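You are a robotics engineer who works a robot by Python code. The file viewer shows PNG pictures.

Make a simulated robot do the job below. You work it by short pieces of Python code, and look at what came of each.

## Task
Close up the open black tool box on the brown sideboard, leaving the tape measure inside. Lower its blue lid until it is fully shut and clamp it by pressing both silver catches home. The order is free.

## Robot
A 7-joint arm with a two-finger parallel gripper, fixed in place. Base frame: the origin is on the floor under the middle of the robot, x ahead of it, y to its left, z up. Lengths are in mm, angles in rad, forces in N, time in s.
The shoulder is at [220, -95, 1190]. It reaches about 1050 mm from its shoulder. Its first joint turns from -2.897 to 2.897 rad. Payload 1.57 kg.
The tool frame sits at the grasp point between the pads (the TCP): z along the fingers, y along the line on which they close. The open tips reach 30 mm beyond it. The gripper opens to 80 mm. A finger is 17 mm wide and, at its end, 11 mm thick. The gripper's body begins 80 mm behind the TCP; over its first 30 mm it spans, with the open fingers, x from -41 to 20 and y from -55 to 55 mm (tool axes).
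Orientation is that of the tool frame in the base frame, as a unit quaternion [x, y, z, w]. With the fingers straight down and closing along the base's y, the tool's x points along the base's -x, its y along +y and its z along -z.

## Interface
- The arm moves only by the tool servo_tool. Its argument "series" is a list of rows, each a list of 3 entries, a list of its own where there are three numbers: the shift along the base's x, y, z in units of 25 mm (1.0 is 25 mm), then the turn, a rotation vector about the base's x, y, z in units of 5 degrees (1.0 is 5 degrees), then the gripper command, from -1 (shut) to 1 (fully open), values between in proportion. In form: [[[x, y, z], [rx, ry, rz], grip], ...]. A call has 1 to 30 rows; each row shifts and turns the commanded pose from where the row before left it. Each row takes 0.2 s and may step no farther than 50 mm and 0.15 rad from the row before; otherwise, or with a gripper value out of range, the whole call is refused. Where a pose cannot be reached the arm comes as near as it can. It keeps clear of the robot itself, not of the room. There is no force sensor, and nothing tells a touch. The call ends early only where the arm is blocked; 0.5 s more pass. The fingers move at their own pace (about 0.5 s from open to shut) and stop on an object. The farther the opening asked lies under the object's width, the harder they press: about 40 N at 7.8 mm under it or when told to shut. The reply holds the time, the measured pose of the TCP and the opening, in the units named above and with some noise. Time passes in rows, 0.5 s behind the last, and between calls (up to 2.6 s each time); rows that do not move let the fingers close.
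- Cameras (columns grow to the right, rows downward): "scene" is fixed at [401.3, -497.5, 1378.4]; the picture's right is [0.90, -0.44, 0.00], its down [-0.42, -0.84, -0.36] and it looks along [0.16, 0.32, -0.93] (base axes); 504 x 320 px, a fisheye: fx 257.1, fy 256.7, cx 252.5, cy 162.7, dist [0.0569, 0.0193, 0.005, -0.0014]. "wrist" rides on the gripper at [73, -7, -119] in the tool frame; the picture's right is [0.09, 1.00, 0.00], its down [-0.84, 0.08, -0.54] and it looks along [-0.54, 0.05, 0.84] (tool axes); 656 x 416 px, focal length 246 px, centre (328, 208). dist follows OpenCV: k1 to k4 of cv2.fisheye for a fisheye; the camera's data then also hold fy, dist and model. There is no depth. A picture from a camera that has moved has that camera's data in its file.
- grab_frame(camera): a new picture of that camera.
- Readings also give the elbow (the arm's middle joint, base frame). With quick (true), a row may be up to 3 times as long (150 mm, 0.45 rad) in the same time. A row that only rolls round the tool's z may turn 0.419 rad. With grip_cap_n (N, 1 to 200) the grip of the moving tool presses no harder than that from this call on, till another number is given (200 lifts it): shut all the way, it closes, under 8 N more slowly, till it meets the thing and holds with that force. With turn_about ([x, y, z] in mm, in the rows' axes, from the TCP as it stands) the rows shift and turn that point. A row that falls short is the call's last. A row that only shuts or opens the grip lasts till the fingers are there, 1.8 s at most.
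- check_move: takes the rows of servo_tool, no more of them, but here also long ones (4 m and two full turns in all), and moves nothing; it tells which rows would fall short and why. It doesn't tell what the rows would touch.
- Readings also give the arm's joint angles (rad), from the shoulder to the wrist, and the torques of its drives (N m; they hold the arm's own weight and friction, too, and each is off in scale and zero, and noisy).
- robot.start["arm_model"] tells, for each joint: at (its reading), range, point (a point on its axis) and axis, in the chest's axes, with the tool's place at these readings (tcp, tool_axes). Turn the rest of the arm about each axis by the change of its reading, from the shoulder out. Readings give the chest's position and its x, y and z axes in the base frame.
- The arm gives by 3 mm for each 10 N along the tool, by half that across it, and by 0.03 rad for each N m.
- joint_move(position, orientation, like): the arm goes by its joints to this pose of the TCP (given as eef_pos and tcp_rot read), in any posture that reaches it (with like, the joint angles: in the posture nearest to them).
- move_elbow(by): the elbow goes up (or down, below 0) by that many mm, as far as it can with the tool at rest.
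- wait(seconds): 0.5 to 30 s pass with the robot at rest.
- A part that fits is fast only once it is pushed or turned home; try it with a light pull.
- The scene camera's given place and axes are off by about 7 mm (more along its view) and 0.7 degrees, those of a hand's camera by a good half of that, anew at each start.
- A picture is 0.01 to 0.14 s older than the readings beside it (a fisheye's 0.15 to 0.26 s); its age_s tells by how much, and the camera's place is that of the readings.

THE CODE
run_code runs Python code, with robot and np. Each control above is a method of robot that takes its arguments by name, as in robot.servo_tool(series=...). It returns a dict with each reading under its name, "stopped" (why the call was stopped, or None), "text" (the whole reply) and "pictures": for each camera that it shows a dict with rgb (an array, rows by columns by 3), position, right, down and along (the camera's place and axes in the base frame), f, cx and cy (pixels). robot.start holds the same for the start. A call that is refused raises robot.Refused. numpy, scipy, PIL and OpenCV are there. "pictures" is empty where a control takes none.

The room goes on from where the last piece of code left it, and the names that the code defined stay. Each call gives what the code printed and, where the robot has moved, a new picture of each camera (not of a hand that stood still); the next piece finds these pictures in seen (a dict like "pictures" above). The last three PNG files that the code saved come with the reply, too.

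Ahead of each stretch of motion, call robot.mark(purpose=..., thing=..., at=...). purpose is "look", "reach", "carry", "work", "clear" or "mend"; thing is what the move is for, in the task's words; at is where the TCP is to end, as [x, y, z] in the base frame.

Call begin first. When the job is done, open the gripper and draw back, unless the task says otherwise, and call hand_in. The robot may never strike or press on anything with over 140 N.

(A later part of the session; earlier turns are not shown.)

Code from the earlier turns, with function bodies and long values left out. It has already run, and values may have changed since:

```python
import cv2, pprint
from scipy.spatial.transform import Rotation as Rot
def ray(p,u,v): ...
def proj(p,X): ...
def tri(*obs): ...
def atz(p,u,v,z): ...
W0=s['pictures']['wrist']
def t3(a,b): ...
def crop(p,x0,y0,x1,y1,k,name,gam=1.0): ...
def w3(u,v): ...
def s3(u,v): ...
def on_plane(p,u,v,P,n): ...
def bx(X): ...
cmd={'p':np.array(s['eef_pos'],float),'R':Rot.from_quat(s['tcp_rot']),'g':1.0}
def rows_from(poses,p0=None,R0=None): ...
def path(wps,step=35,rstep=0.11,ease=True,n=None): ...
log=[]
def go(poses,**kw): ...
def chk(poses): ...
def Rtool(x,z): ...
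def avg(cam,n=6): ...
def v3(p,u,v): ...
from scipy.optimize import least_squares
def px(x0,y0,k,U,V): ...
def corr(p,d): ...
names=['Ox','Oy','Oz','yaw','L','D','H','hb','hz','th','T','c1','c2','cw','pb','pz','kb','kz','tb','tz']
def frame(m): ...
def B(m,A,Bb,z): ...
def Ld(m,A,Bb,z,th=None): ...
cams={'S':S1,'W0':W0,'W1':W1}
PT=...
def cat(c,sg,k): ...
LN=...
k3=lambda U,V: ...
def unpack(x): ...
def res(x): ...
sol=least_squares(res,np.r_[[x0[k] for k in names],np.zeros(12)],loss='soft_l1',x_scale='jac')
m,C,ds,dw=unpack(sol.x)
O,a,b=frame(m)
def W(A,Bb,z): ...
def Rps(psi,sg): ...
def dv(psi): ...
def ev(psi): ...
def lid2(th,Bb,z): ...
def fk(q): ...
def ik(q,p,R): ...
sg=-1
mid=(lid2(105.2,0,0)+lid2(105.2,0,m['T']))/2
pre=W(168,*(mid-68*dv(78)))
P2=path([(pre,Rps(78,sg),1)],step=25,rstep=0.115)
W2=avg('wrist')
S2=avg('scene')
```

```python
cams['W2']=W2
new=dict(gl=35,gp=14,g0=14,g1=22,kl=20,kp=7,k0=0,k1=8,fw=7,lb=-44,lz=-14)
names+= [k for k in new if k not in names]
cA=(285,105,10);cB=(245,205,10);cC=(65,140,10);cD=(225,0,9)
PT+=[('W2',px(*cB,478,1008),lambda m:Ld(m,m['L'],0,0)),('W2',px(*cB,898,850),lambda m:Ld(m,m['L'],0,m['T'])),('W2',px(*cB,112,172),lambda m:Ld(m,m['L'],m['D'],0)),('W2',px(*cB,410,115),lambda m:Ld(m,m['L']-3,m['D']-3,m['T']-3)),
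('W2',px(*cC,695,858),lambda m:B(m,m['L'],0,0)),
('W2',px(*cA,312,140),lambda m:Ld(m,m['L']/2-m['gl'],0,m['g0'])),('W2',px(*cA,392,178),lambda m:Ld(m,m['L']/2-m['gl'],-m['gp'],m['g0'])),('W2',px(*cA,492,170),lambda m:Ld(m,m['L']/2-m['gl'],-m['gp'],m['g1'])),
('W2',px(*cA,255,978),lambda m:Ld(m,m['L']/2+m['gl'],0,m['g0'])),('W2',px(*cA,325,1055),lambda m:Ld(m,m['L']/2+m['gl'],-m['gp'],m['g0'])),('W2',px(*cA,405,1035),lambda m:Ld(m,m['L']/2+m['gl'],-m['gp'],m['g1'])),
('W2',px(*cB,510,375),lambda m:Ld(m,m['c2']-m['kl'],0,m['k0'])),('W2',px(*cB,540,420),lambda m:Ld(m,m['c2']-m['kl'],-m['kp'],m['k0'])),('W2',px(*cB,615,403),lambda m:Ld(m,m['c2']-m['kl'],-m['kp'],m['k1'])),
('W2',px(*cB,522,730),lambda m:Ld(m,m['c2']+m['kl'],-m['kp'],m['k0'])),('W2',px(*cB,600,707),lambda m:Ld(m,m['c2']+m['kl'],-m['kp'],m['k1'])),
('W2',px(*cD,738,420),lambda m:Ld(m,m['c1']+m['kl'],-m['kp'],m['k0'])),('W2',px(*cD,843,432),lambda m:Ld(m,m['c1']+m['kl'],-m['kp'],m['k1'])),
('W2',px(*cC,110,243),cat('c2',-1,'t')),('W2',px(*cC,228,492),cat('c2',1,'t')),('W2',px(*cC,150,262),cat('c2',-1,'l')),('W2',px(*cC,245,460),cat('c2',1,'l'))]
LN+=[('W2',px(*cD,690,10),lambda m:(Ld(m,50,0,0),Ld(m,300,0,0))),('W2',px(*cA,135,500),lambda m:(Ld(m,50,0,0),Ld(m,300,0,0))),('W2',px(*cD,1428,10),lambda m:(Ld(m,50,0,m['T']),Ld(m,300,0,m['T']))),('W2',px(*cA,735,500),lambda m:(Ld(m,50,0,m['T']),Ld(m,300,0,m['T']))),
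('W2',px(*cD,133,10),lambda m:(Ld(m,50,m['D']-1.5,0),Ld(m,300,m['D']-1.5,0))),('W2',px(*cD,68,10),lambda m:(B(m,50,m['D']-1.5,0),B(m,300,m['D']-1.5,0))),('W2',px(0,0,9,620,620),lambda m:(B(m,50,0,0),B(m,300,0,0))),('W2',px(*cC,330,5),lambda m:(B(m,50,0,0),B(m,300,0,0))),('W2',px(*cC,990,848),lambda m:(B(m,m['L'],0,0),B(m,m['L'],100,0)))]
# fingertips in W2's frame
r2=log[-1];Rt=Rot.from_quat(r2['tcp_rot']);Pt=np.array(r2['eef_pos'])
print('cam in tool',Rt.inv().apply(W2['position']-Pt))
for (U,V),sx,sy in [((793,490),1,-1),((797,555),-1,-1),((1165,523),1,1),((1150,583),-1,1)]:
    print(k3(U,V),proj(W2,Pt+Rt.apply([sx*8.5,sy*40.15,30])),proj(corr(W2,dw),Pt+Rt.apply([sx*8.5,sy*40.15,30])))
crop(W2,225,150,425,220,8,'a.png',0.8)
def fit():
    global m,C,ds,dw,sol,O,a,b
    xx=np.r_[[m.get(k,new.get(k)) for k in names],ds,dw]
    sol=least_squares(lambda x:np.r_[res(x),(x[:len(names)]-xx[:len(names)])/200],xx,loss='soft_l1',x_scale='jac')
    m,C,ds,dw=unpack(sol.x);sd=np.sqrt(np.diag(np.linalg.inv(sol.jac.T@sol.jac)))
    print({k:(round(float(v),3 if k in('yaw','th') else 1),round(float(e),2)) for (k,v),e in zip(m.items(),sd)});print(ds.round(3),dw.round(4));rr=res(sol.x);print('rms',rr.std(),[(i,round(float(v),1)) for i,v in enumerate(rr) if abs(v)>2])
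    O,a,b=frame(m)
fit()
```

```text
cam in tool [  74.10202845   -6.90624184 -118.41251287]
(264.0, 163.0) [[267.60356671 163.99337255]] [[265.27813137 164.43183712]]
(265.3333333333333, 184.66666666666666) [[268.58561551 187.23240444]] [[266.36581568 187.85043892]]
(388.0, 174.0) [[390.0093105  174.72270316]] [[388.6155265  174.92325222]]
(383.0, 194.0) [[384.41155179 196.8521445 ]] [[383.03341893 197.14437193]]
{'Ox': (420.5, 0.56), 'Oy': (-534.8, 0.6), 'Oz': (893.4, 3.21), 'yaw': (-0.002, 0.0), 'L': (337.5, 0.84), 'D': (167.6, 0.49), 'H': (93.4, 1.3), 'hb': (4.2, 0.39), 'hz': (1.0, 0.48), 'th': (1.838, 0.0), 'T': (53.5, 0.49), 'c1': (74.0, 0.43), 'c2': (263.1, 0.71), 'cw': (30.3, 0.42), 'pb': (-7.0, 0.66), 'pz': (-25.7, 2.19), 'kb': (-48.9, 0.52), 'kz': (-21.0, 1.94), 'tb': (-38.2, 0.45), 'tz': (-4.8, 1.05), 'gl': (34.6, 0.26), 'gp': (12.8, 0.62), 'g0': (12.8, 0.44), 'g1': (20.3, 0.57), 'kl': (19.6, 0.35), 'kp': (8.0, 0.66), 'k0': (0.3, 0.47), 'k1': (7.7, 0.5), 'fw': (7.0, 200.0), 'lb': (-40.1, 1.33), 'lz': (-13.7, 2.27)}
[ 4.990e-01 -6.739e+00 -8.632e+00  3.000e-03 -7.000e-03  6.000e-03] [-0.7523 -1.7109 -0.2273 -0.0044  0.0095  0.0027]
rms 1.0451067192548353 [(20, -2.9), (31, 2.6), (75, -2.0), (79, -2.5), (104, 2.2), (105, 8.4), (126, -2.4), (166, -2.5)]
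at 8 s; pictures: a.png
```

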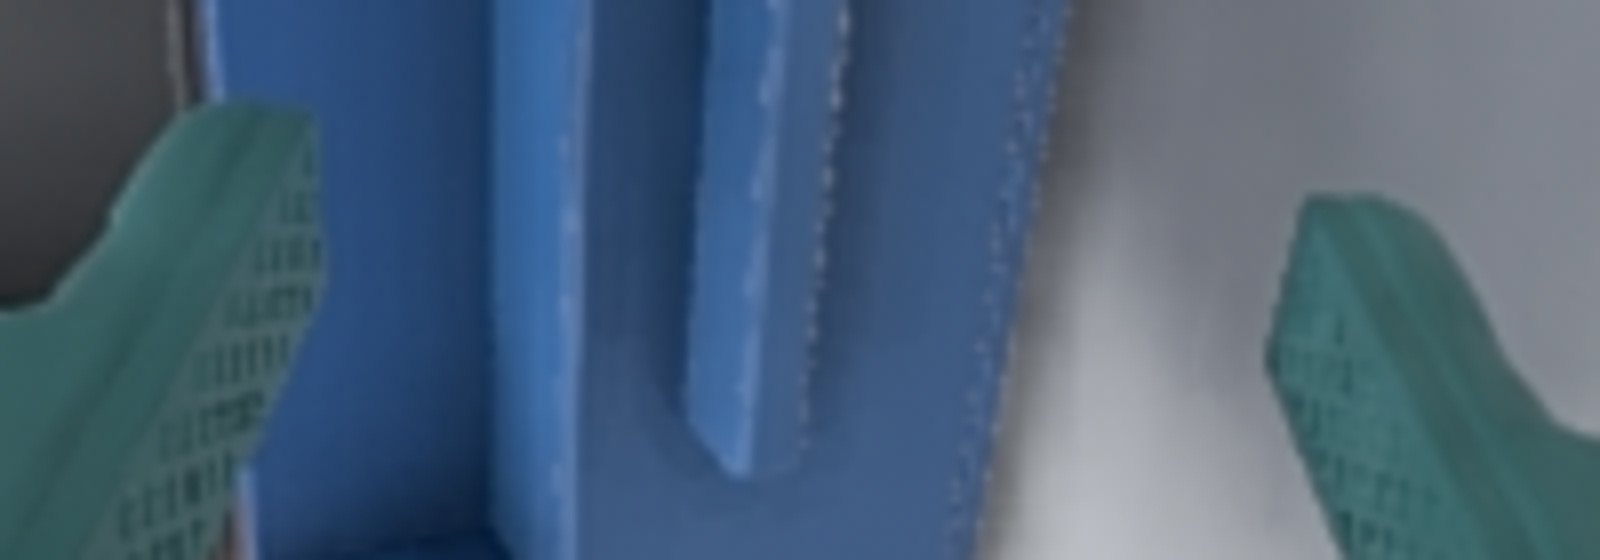

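```python
cF=(225,150,8)
for (U,V),sx,sy in [((318,112),1,-1),((327,280),-1,-1),((1303,197),1,1),((1265,360),-1,1)]:
    PT.append(('W2',px(*cF,U,V),(lambda sx,sy:(lambda m:Pt+Rt.apply([sx*m['fw'],sy*40.15,30])))(sx,sy)))
fit()
# room corner: vertical line seen in both start pictures
def hz(p,uv): o,d=ray(p,*uv);return o[:2],d[:2]/np.linalg.norm(d[:2])
for u1,u2 in [((1150,835),(1186,75)),((1170,925),(1220,3))]:
    o1,d1=hz(C['W0'],k3(*u1));o2,d2=hz(C['S'],k3(*u2));t=np.linalg.solve(np.stack([d1,-d2],1),o2-o1);print('corner',bx(np.r_[o1+t[0]*d1,900]))
print('board back edge',bx(atz(C['W2'],*px(*cB,940,712),m['Oz']-m['H'])),bx(atz(C['W1'],*k3(378,745),m['Oz']-m['H'])))
crop(S2,420,0,504,120,8,'a.png',0.7);crop(W0,340,240,440,330,8,'b.png',0.9)
th0=np.degrees(m['th'])
for psi in (90,94,98):
    tip=lid2(th0,-4,(m['g0']+m['g1'])/2);p=W(m['L']/2,*(tip-30*dv(psi)))
    qq,e=ik(log[-1]['joint angles'],p,Rps(psi,sg));_,_,pts,axs=fk(qq);print(psi,bx(p),qq.round(2),'wrist',bx(pts[5]),'ax6.b',(axs[5]@b).round(2))
    chk([(p,Rps(psi,sg),1)])
```

```text
{'Ox': (420.4, 0.52), 'Oy': (-535.9, 0.39), 'Oz': (895.1, 0.9), 'yaw': (-0.005, 0.0), 'L': (336.5, 0.77), 'D': (167.5, 0.47), 'H': (92.7, 1.28), 'hb': (4.1, 0.39), 'hz': (0.7, 0.49), 'th': (1.842, 0.0), 'T': (53.5, 0.51), 'c1': (74.0, 0.45), 'c2': (262.0, 0.61), 'cw': (30.1, 0.4), 'pb': (-6.6, 0.66), 'pz': (-24.5, 2.18), 'kb': (-48.2, 0.49), 'kz': (-19.7, 1.89), 'tb': (-37.6, 0.42), 'tz': (-3.6, 1.0), 'gl': (34.4, 0.27), 'gp': (13.3, 0.65), 'g0': (12.6, 0.45), 'g1': (20.0, 0.57), 'kl': (19.5, 0.34), 'kp': (8.4, 0.69), 'k0': (0.1, 0.48), 'k1': (7.4, 0.5), 'fw': (7.7, 0.23), 'lb': (-39.6, 1.31), 'lz': (-12.8, 2.19)}
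[ 9.590e-01 -6.223e+00 -9.383e+00  1.000e-03 -5.000e-03  9.000e-03] [ 1.1479e+00  6.3650e-01  4.2650e-01 -1.1000e-03  3.1000e-03  3.6000e-03]
rms 1.0791560140244185 [(8, 2.1), (20, -2.3), (23, -2.7), (31, 3.2), (74, 2.1), (79, -2.9), (104, 2.3), (105, 8.5), (174, -2.3)]
corner [-1577.7   403.      4.9]
corner [-1499.7   374.6     4.9]
board back edge [599.3 366.  -92.7] [611.3 356.1 -92.7]
90 [168.2 233.7 195.7] [ 0.94  1.11 -0.83  0.89  0.24  1.66  0.3 ] wrist [168.3 233.6 420.7] ax6.b 0.83
every row is in reach
94 [168.2 235.8 195.6] [ 0.97  1.16 -0.84  0.76  0.15  1.8   0.29] wrist [168.3 251.4 420.1] ax6.b 0.79
every row is in reach
98 [168.2 237.9 195.4] [ 1.01  1.22 -0.84  0.61  0.05  1.96  0.27] wrist [168.3 269.1 418.2] ax6.b 0.76
every row is in reach
at 8 s; pictures: scene, wrist, a.png, b.png
```

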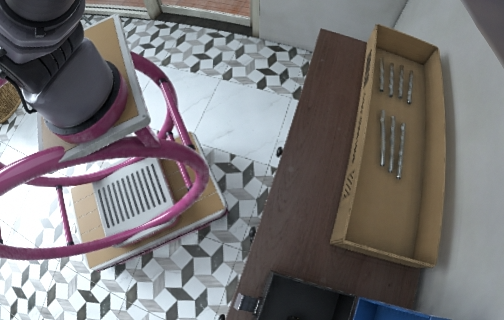

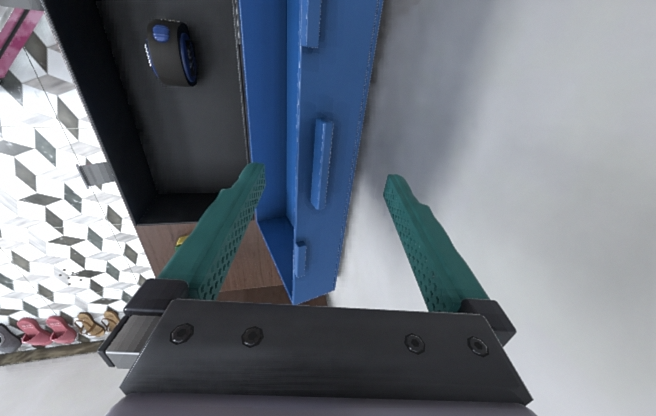

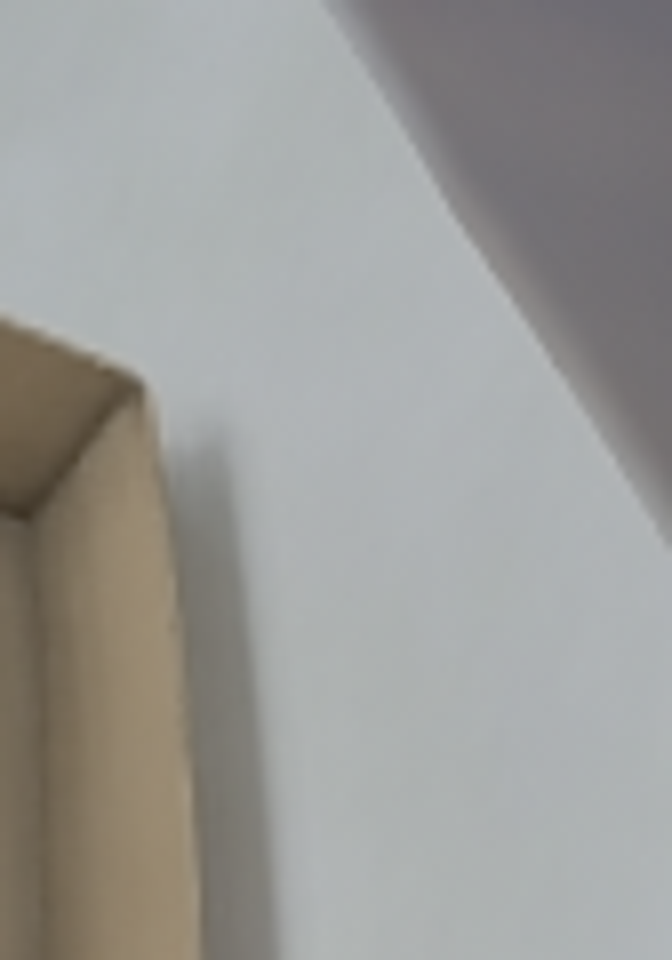

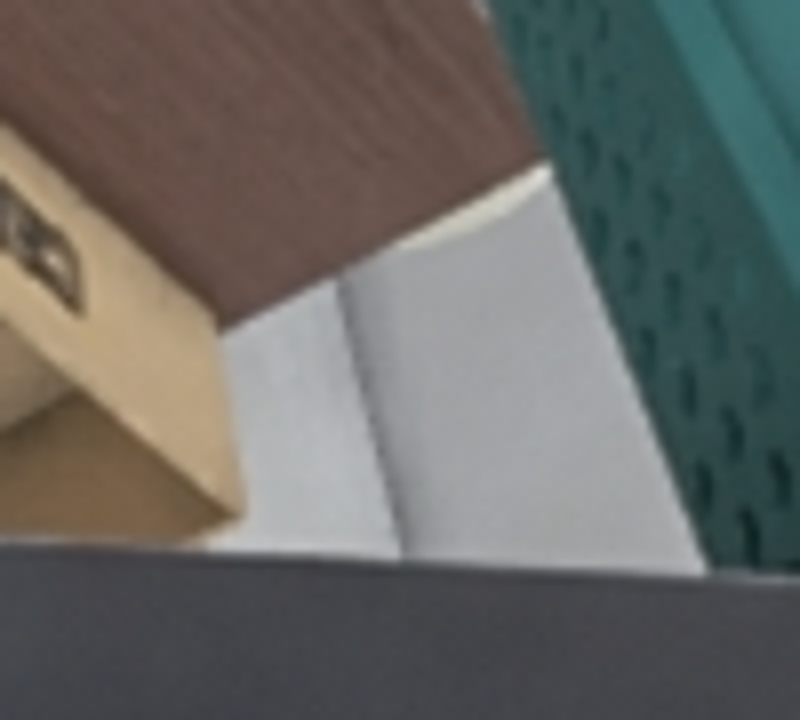

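```python
gn=(m['g0']+m['g1'])/2;am_=m['L']/2
bias=np.array([0,0,2.0])
def tipP(A,tip,psi): return W(A,*(np.array(tip)-30*dv(psi)))
tip=lid2(th0,-4,gn);print(tip)
g22=-0.45
P3=path([(tipP(am_,tip+[0.5,13],90)-bias,Rps(90,sg),g22),(tipP(am_,tip,94)-bias,Rps(94,sg),g22)],step=6,rstep=0.06)
print(len(P3))
robot.mark(purpose="reach",thing="tab of the blue lid",at=[float(v) for v in P3[-1][0].round()])
r=go(P3)
W3=avg('wrist')
def overlay(p,pts,x0,y0,x1,y1,k,name,gam=0.8,segs=()):
    crop(p,x0,y0,x1,y1,k,name,gam);im=cv2.imread(name);q=corr(p,dw if p.get('model')!='fisheye' else ds)
    f=lambda X:tuple(int(round(v)) for v in (proj(q,X)[0]-[x0,y0]+.5)*k-.5)
    for X in pts: cv2.circle(im,f(X),3,(0,0,255),-1)
    for X,Y in segs: cv2.line(im,f(X),f(Y),(0,255,255),1)
    cv2.imwrite(name,im)
def tabpts(th): return [Ld(m,am_+s1*m['gl'],-pp,n_,np.radians(th)) for s1 in(-1,1) for pp in (0,m['gp']) for n_ in (m['g0'],m['g1'])]
overlay(W3,tabpts(th0),240,90,420,250,7,'a.png')
def tipnow(r):
    X=np.array(r['eef_pos'])+Rot.from_quat(r['tcp_rot']).apply([0,0,30]);return bx(X)
print('tip',tipnow(r),'want',tip)
```

```text
[233.7 165.7]
7
t 10.2 pos [466.4, -820.7, 1089.6] box [167.7 234.8 194.5] err [-0.6 -1.   0.8] rerr [-0.004  0.002  0.   ] w 21.8 stop None
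  q [0.955, 1.145, -0.84, 0.796, 0.155, 1.775, 0.295] tau [1.27, -32.86, -6.48, -7.81, 0.1, 0.08, 0.18] elbow [430.7, -444.7, 1344.1]
tip [167.8 232.7 164.5] want [233.7 165.7]
at 10 s; pictures: scene, wrist, a.png
```

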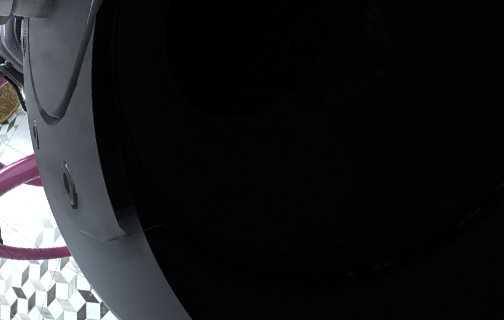

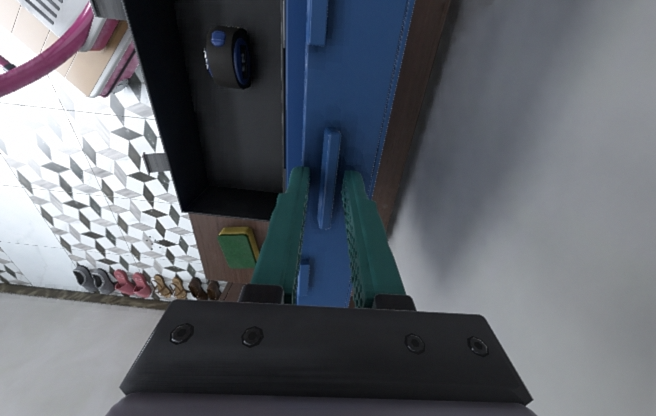

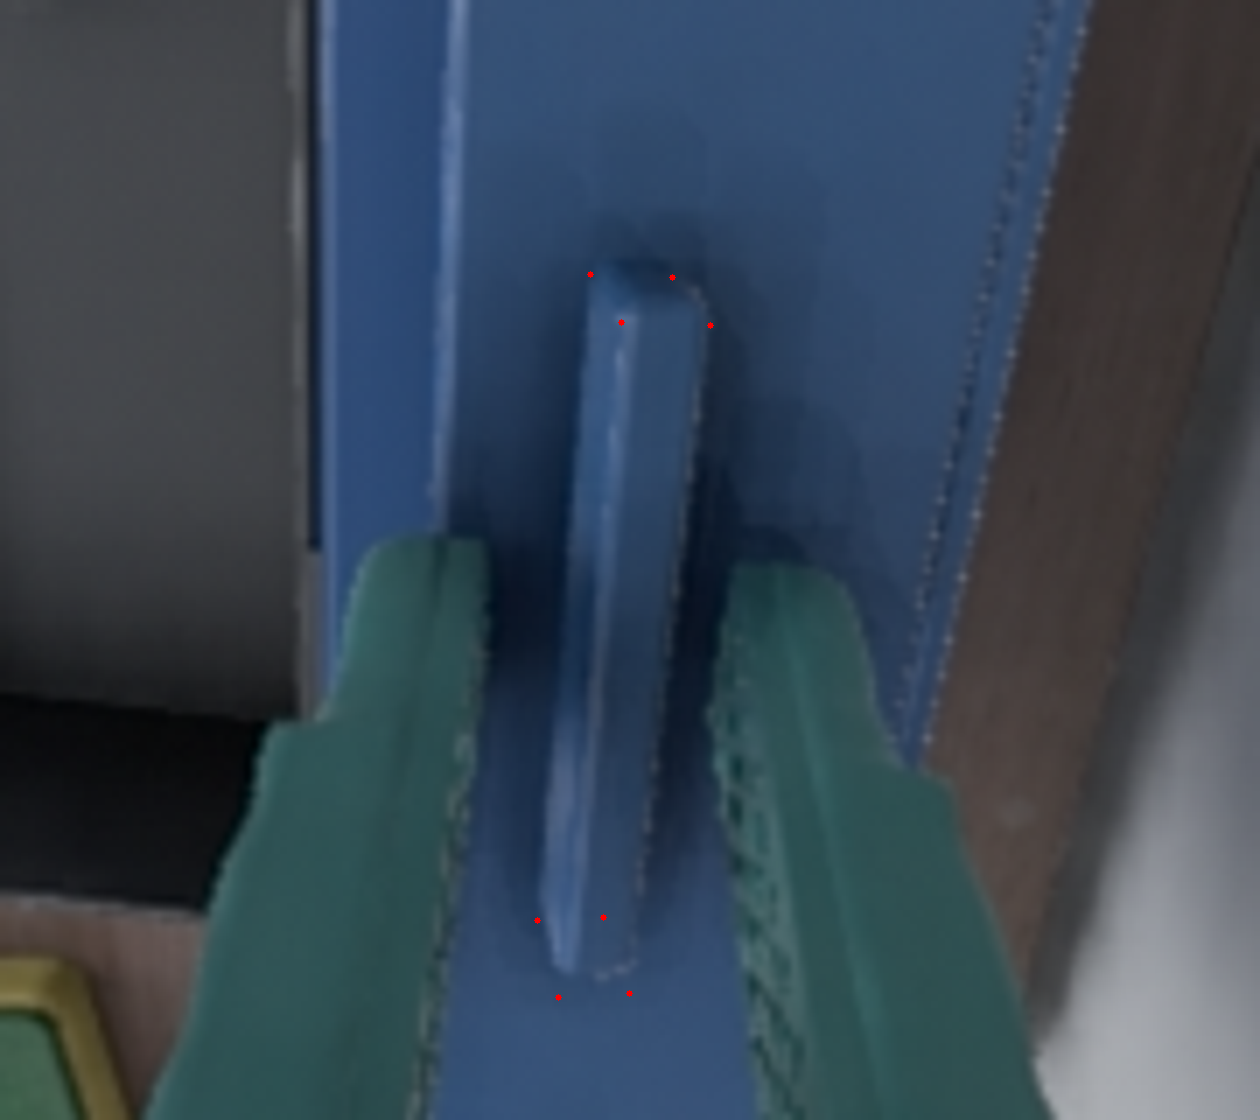

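```python
crop(W3,130,120,290,280,7,'b.png',0.6)
crop(W3,280,0,430,70,9,'c.png',0.7)
crop(W3,280,240,380,312,10,'d.png',0.7)
```

```text
at 10 s; pictures: b.png, c.png, d.png
```

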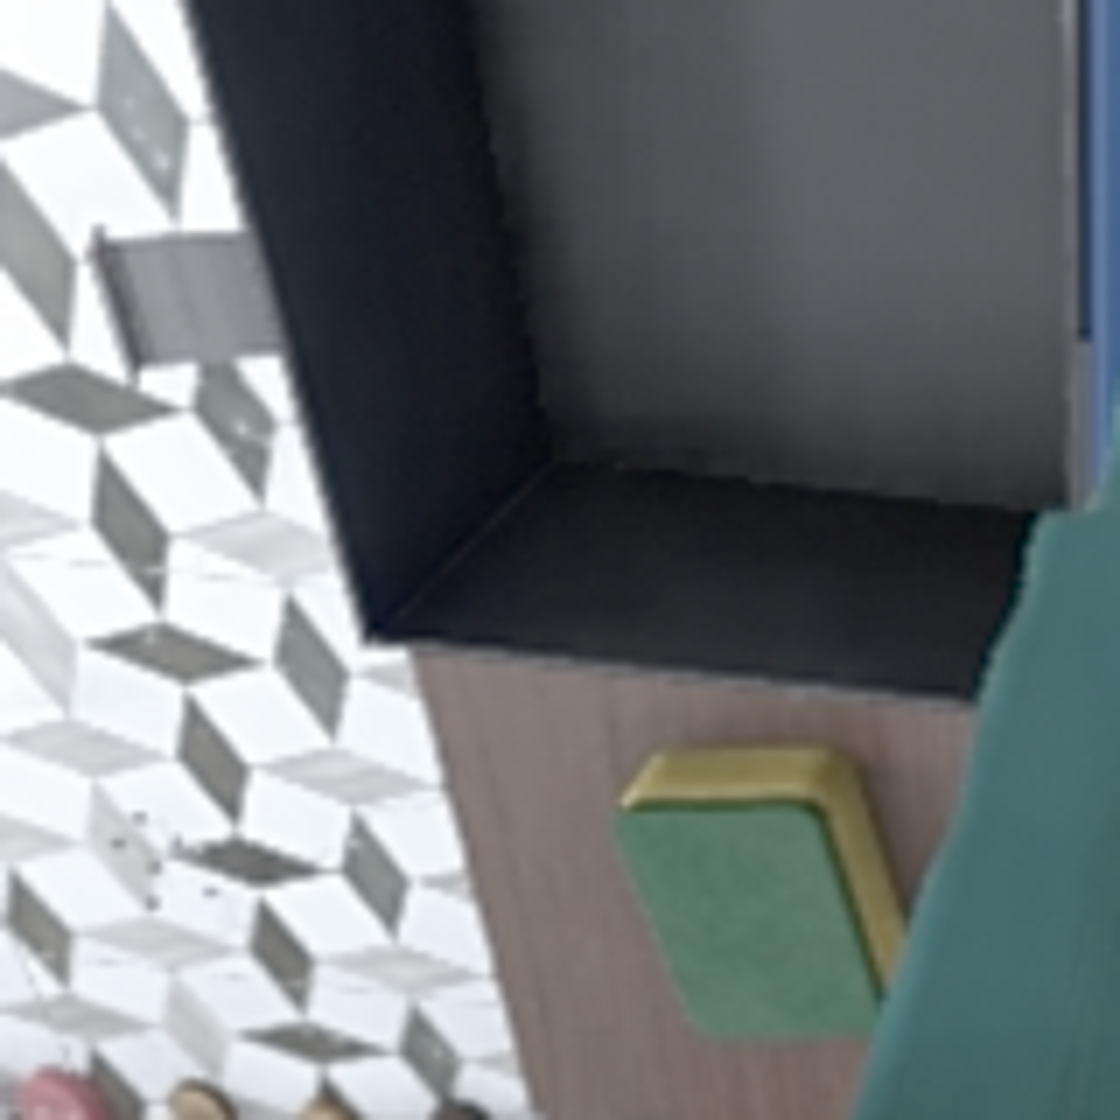

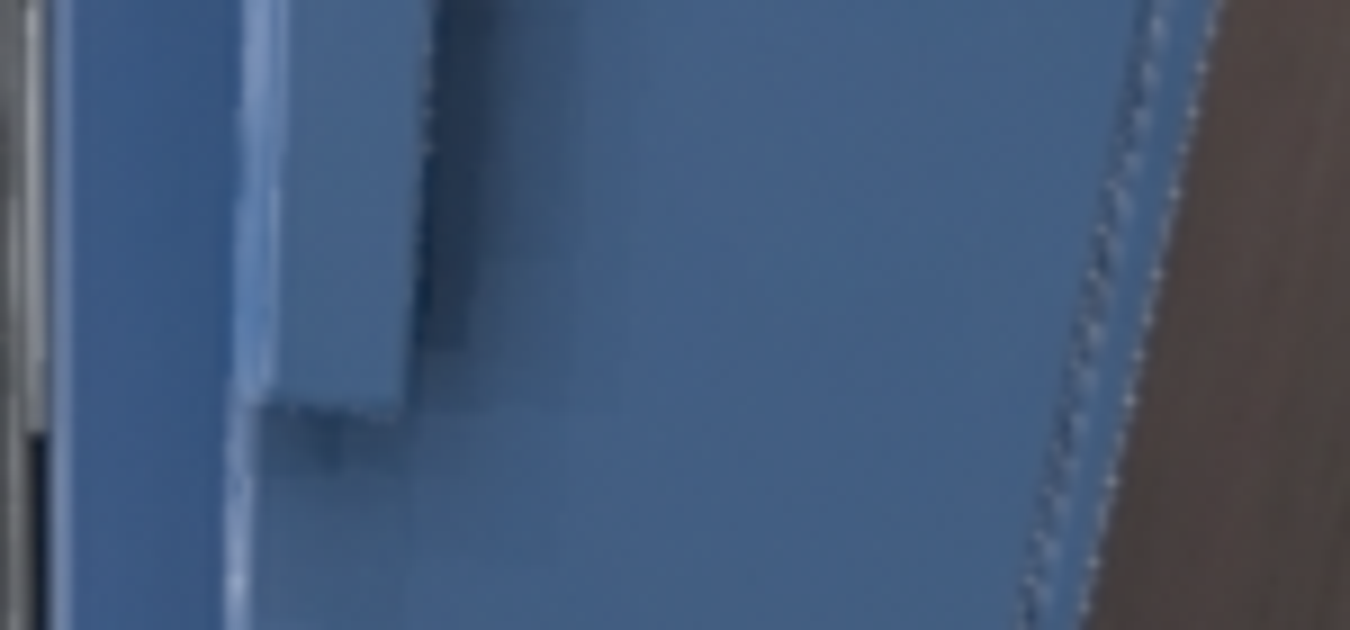

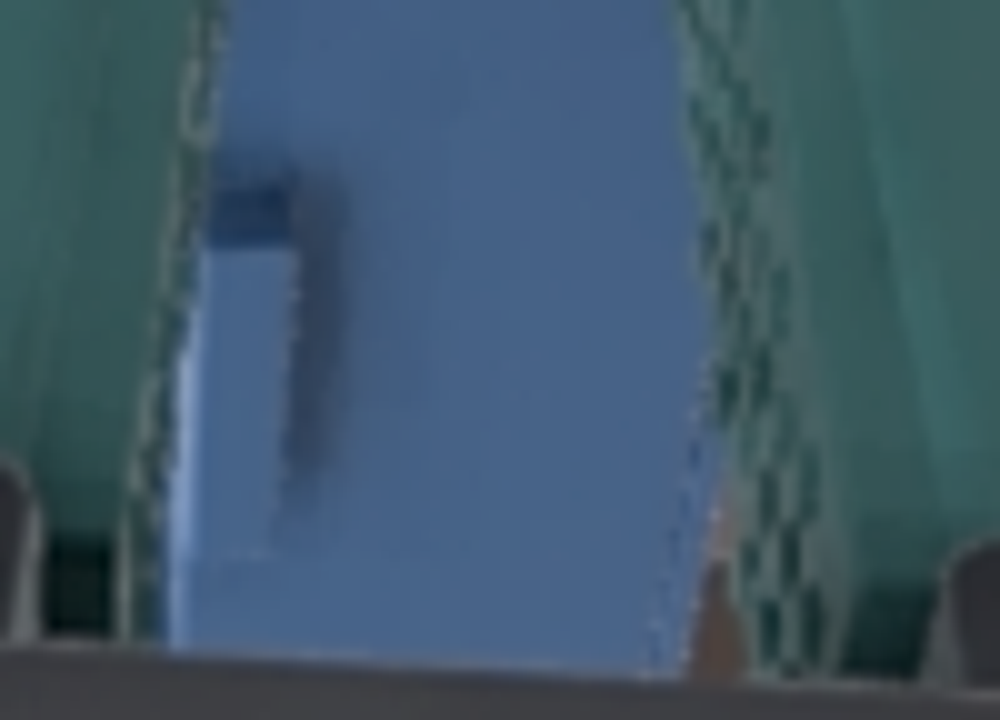

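```python
cams['W3']=W3;r3=log[-1]
cA3=(240,90,7);cB3=(130,120,7);cC3=(280,0,9);cD3=(280,240,10)
T_=lambda sa,p_,n_:(lambda m:Ld(m,m['L']/2+sa*m['gl'],-p_*m['gp'],m[n_]))
K_=lambda c,sa,p_,n_:(lambda m:Ld(m,m[c]+sa*m['kl'],-p_*m['kp'],m[n_]))
PT+=[('W3',px(*cA3,592,262),T_(-1,0,'g0')),('W3',px(*cA3,622,308),T_(-1,1,'g0')),('W3',px(*cA3,712,303),T_(-1,1,'g1')),('W3',px(*cA3,560,978),T_(1,1,'g0')),('W3',px(*cA3,638,975),T_(1,1,'g1')),('W3',px(*cA3,540,905),T_(1,0,'g0')),
('W3',px(*cC3,268,402),K_('c1',1,1,'k0')),('W3',px(*cC3,405,415),K_('c1',1,1,'k1')),('W3',px(*cD3,300,246),K_('c2',-1,1,'k1')),('W3',px(*cD3,292,180),K_('c2',-1,0,'k1')),('W3',px(*cD3,270,555),K_('c2',1,1,'k1')),
('W3',px(*cB3,362,645),lambda m:B(m,m['L'],0,0))]
LN+=[('W3',px(*cC3,1222,5),lambda m:(Ld(m,50,0,m['T']),Ld(m,300,0,m['T']))),('W3',px(*cD3,692,660),lambda m:(Ld(m,50,0,m['T']),Ld(m,300,0,m['T']))),('W3',px(*cC3,245,600),lambda m:(Ld(m,50,0,0),Ld(m,300,0,0))),('W3',px(*cB3,182,5),lambda m:(B(m,50,0,0),B(m,300,0,0))),('W3',px(*cB3,960,703),lambda m:(B(m,m['L'],0,0),B(m,m['L'],100,0))),('W3',px(*cC3,62,300),lambda m:(Ld(m,50,m['D']-1.5,0),Ld(m,300,m['D']-1.5,0)))]
# per-view pose noise
views=['W0','W1','W2','W3']
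for v in views:
    for i in range(6):
        names.append(f'{v}_{i}');new[f'{v}_{i}']=0.
def unpack(x):
    m=dict(zip(names,x));n=len(names);ds=x[n:n+6];dw=x[n+6:n+12]
    return m,{k:corr(v,ds if k.startswith('S') else dw+np.array([m.get(f'{k}_{i}',0) for i in range(6)])*[.6,.6,.6,.002,.002,.002]) for k,v in cams.items()},ds,dw
res0=res
def res(x):
    mm=dict(zip(names,x));return np.r_[res0(x),[mm[k] for k in names if k[0]=='W']]
import io,contextlib
with contextlib.redirect_stdout(io.StringIO()): fit()
print({k:round(float(v),3 if k in('yaw','th') else 1) for k,v in m.items()});print(dw.round(4))
th0=np.degrees(m['th']);gn=(m['g0']+m['g1'])/2;am_=m['L']/2
for nm,(U,V) in dict(front_near=(487,540),rear_near=(733,565),rear_far=(707,712)).items():
    Rt3=Rot.from_quat(r3['tcp_rot']);P3t=np.array(r3['eef_pos'])
    X=on_plane(C['W3'],*px(*cA3,U,V),P3t+Rt3.apply([0,0,30]),Rt3.apply([0,0,1]));print(nm,Rt3.inv().apply(X-P3t).round(1))
def inlid(X,th):
    x=bx(X);t=np.radians(th);v=np.array([x[1]-m['D']-m['hb'],x[2]-m['hz']]);return round(v@[-np.cos(t),np.sin(t)]-m['D']-m['hb'],1),round(v@[np.sin(t),np.cos(t)]+m['hz'],1)
for y in (-17,-11,0,11): print(y,'r,n',inlid(P3t+Rt3.apply([0,y,30]),th0))
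```

```text
{'Ox': 421.3, 'Oy': -537.9, 'Oz': 896.7, 'yaw': -0.006, 'L': 335.0, 'D': 166.4, 'H': 92.2, 'hb': 4.3, 'hz': 0.6, 'th': 1.839, 'T': 52.8, 'c1': 73.3, 'c2': 261.3, 'cw': 30.2, 'pb': -7.0, 'pz': -25.4, 'kb': -48.7, 'kz': -21.0, 'tb': -38.0, 'tz': -5.0, 'gl': 34.2, 'gp': 12.7, 'g0': 12.1, 'g1': 19.7, 'kl': 19.7, 'kp': 7.5, 'k0': 0.1, 'k1': 7.5, 'fw': 7.7, 'lb': -39.2, 'lz': -13.0, 'W0_0': -0.3, 'W0_1': -0.1, 'W0_2': -0.3, 'W0_3': 0.2, 'W0_4': -1.4, 'W0_5': -0.1, 'W1_0': -0.2, 'W1_1': 0.1, 'W1_2': -0.4, 'W1_3': -0.2, 'W1_4': 0.5, 'W1_5': 1.3, 'W2_0': 0.1, 'W2_1': -0.9, 'W2_2': 1.4, 'W2_3': 0.5, 'W2_4': 2.0, 'W2_5': -0.7, 'W3_0': 0.5, 'W3_1': 1.4, 'W3_2': -0.2, 'W3_3': -1.3, 'W3_4': -0.4, 'W3_5': 0.1}
[ 0.5627  0.719   0.1577 -0.005   0.002   0.0048]
front_near [  7.3 -11.4  30. ]
rear_near [ 6.8 11.7 30. ]
rear_far [-9.1 11.2 30. ]
-17 r,n (np.float64(-1.6), np.float64(-1.1))
-11 r,n (np.float64(-0.4), np.float64(4.7))
0 r,n (np.float64(1.9), np.float64(15.5))
11 r,n (np.float64(4.0), np.float64(26.3))
at 10 s; pictures: none, as the robot has not moved
```

```python
def arc_pose(th,r_=2.6):
    phi=np.interp(th,[0,th0],[8,94-th0]);psi=th+phi
    return (tipP(am_,lid2(th,-r_,gn),psi),Rps(psi,sg),-1.0)
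def arc(t1,t2,n,k=0.5):
    u=np.arange(1,n+1)/n;u=(1-k)*u+k*u*u*(3-2*u);return [arc_pose(t1+(t2-t1)*x) for x in u]
print('start offset',(arc_pose(th0)[0]-cmd['p']).round(1))
chk(arc(th0,0,26))
robot.mark(purpose="reach",thing="tab of the blue lid",at=[float(v) for v in cmd['p'].round()])
r=go([(cmd['p'].copy(),cmd['R'],-1.0)],grip_cap_n=14)
W4=avg('wrist',3);overlay(W4,tabpts(th0),240,90,420,250,7,'a.png')
```

```text
start offset [-0.4  0.1  1.5]
every row is in reach
t 11.5 pos [465.3, -821.1, 1091.9] box [167.8 232.4 195.2] err [ 0.5 -1.5  3.1] rerr [0.004 0.01  0.002] w 9.6 stop None
  q [0.96, 1.154, -0.84, 0.777, 0.141, 1.796, 0.288] tau [0.44, -31.79, -5.33, -7.15, 0.42, 0.48, 0.24] elbow [427.6, -446.9, 1342.4]
at 12 s; pictures: scene, wrist, a.png
```

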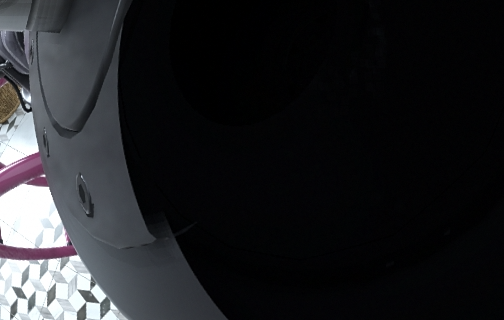

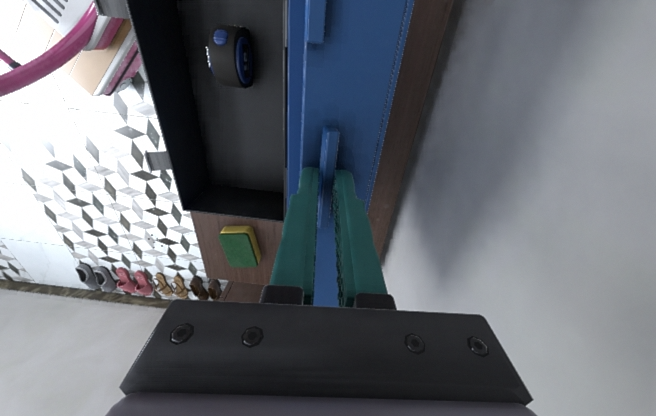

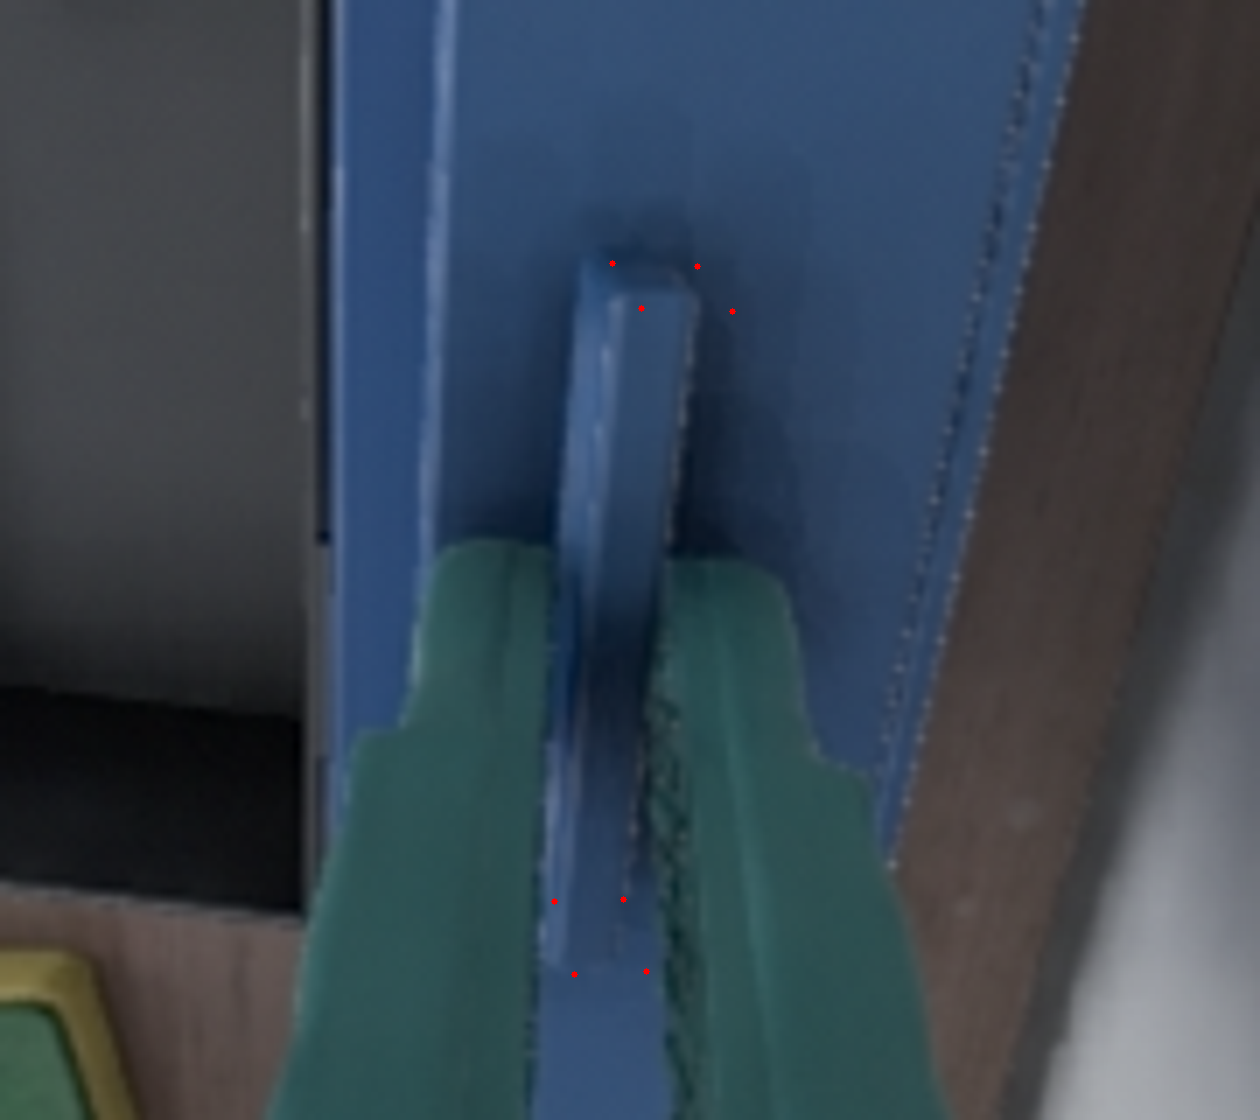

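```python
P5=arc(th0,10,24)
robot.mark(purpose="work",thing="blue lid of the tool box",at=[float(v) for v in arc_pose(0)[0].round()])
r=go(P5)
W5=avg('wrist',4);S5=avg('scene',4)
def boxsegs(th):
    L,D,H,T=m['L'],m['D'],m['H'],m['T'];t=np.radians(th)
    sg_=[(B(m,40,0,0),B(m,L,0,0)),(B(m,L,0,0),B(m,L,0,-H)),(B(m,40,0,-H),B(m,L,0,-H)),(Ld(m,40,0,0,t),Ld(m,L,0,0,t)),(Ld(m,40,0,T,t),Ld(m,L,0,T,t)),(Ld(m,L,0,0,t),Ld(m,L,0,T,t))]
    return sg_
overlay(W5,tabpts(10),0,0,656,416,3,'a.png',segs=boxsegs(10))
crop(S5,200,240,400,320,7,'b.png',0.7)
```

```text
t 16.7 pos [281.2, -634.9, 954.0] box [167.8 -29.5  57.3] err [ 0.3 -3.3  3.1] rerr [-0.007 -0.001 -0.006] w 8.5 stop None
  q [1.595, 0.988, -0.225, 2.244, 1.641, 1.803, -2.087] tau [-0.79, -24.93, -0.56, -2.2, 0.18, 0.54, 0.16] elbow [203.6, -480.7, 1397.3]
at 17 s; pictures: scene, wrist, a.png, b.png
```

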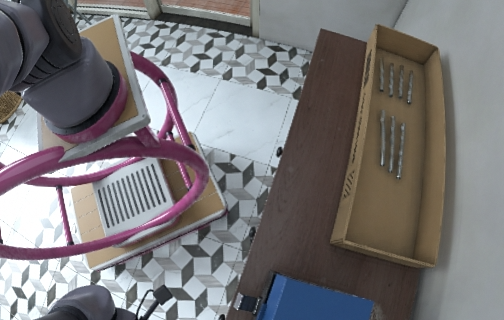

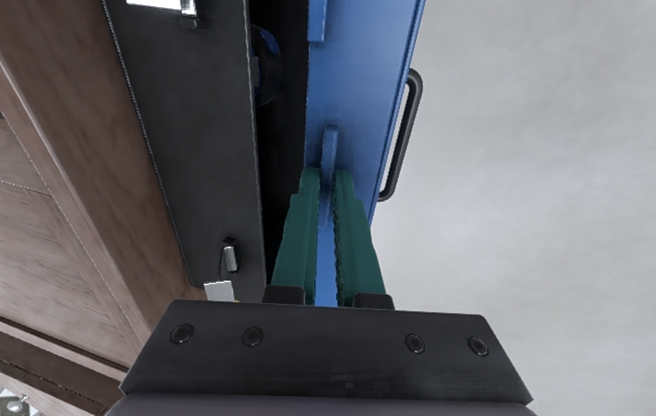

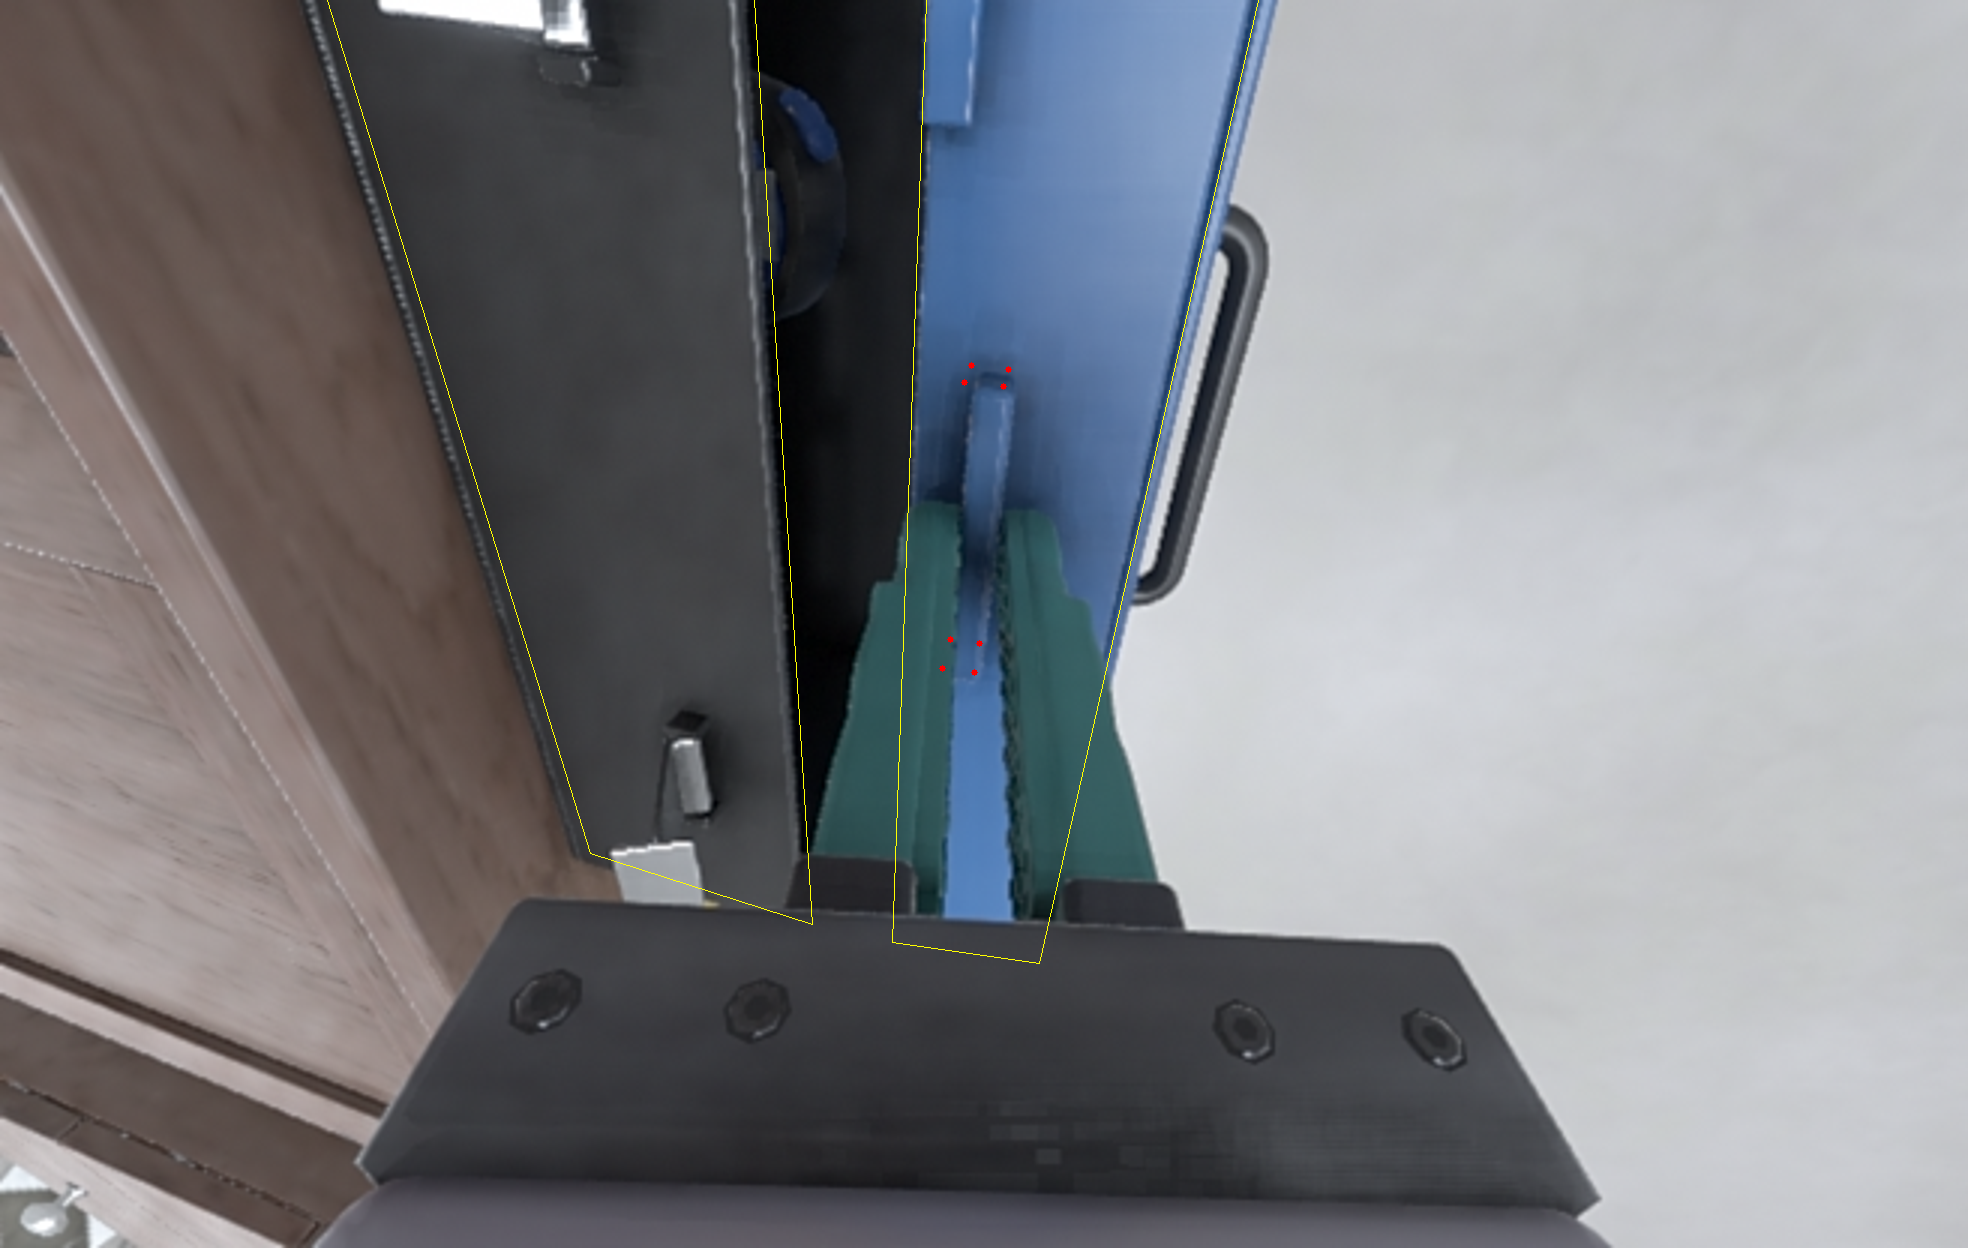

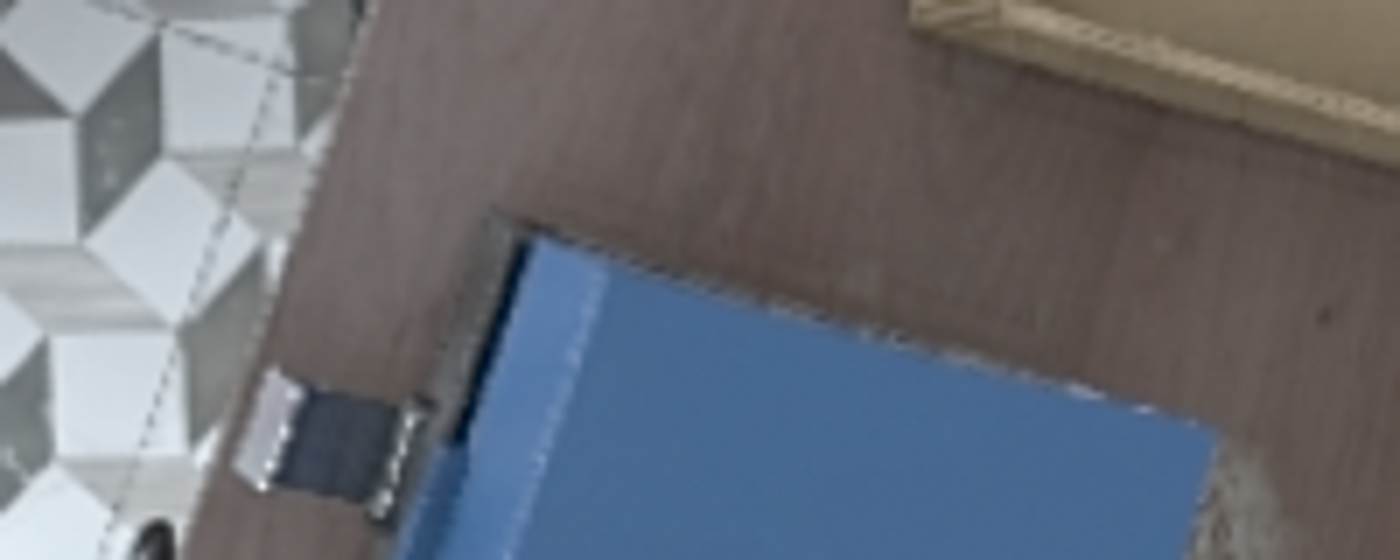

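```python
crop(W5,90,0,340,70,7,'a.png',0.7)
crop(W5,180,225,290,305,12,'b.png',0.6)
crop(W5,240,100,430,215,8,'c.png',0.7)
```

```text
at 17 s; pictures: a.png, b.png, c.png
```

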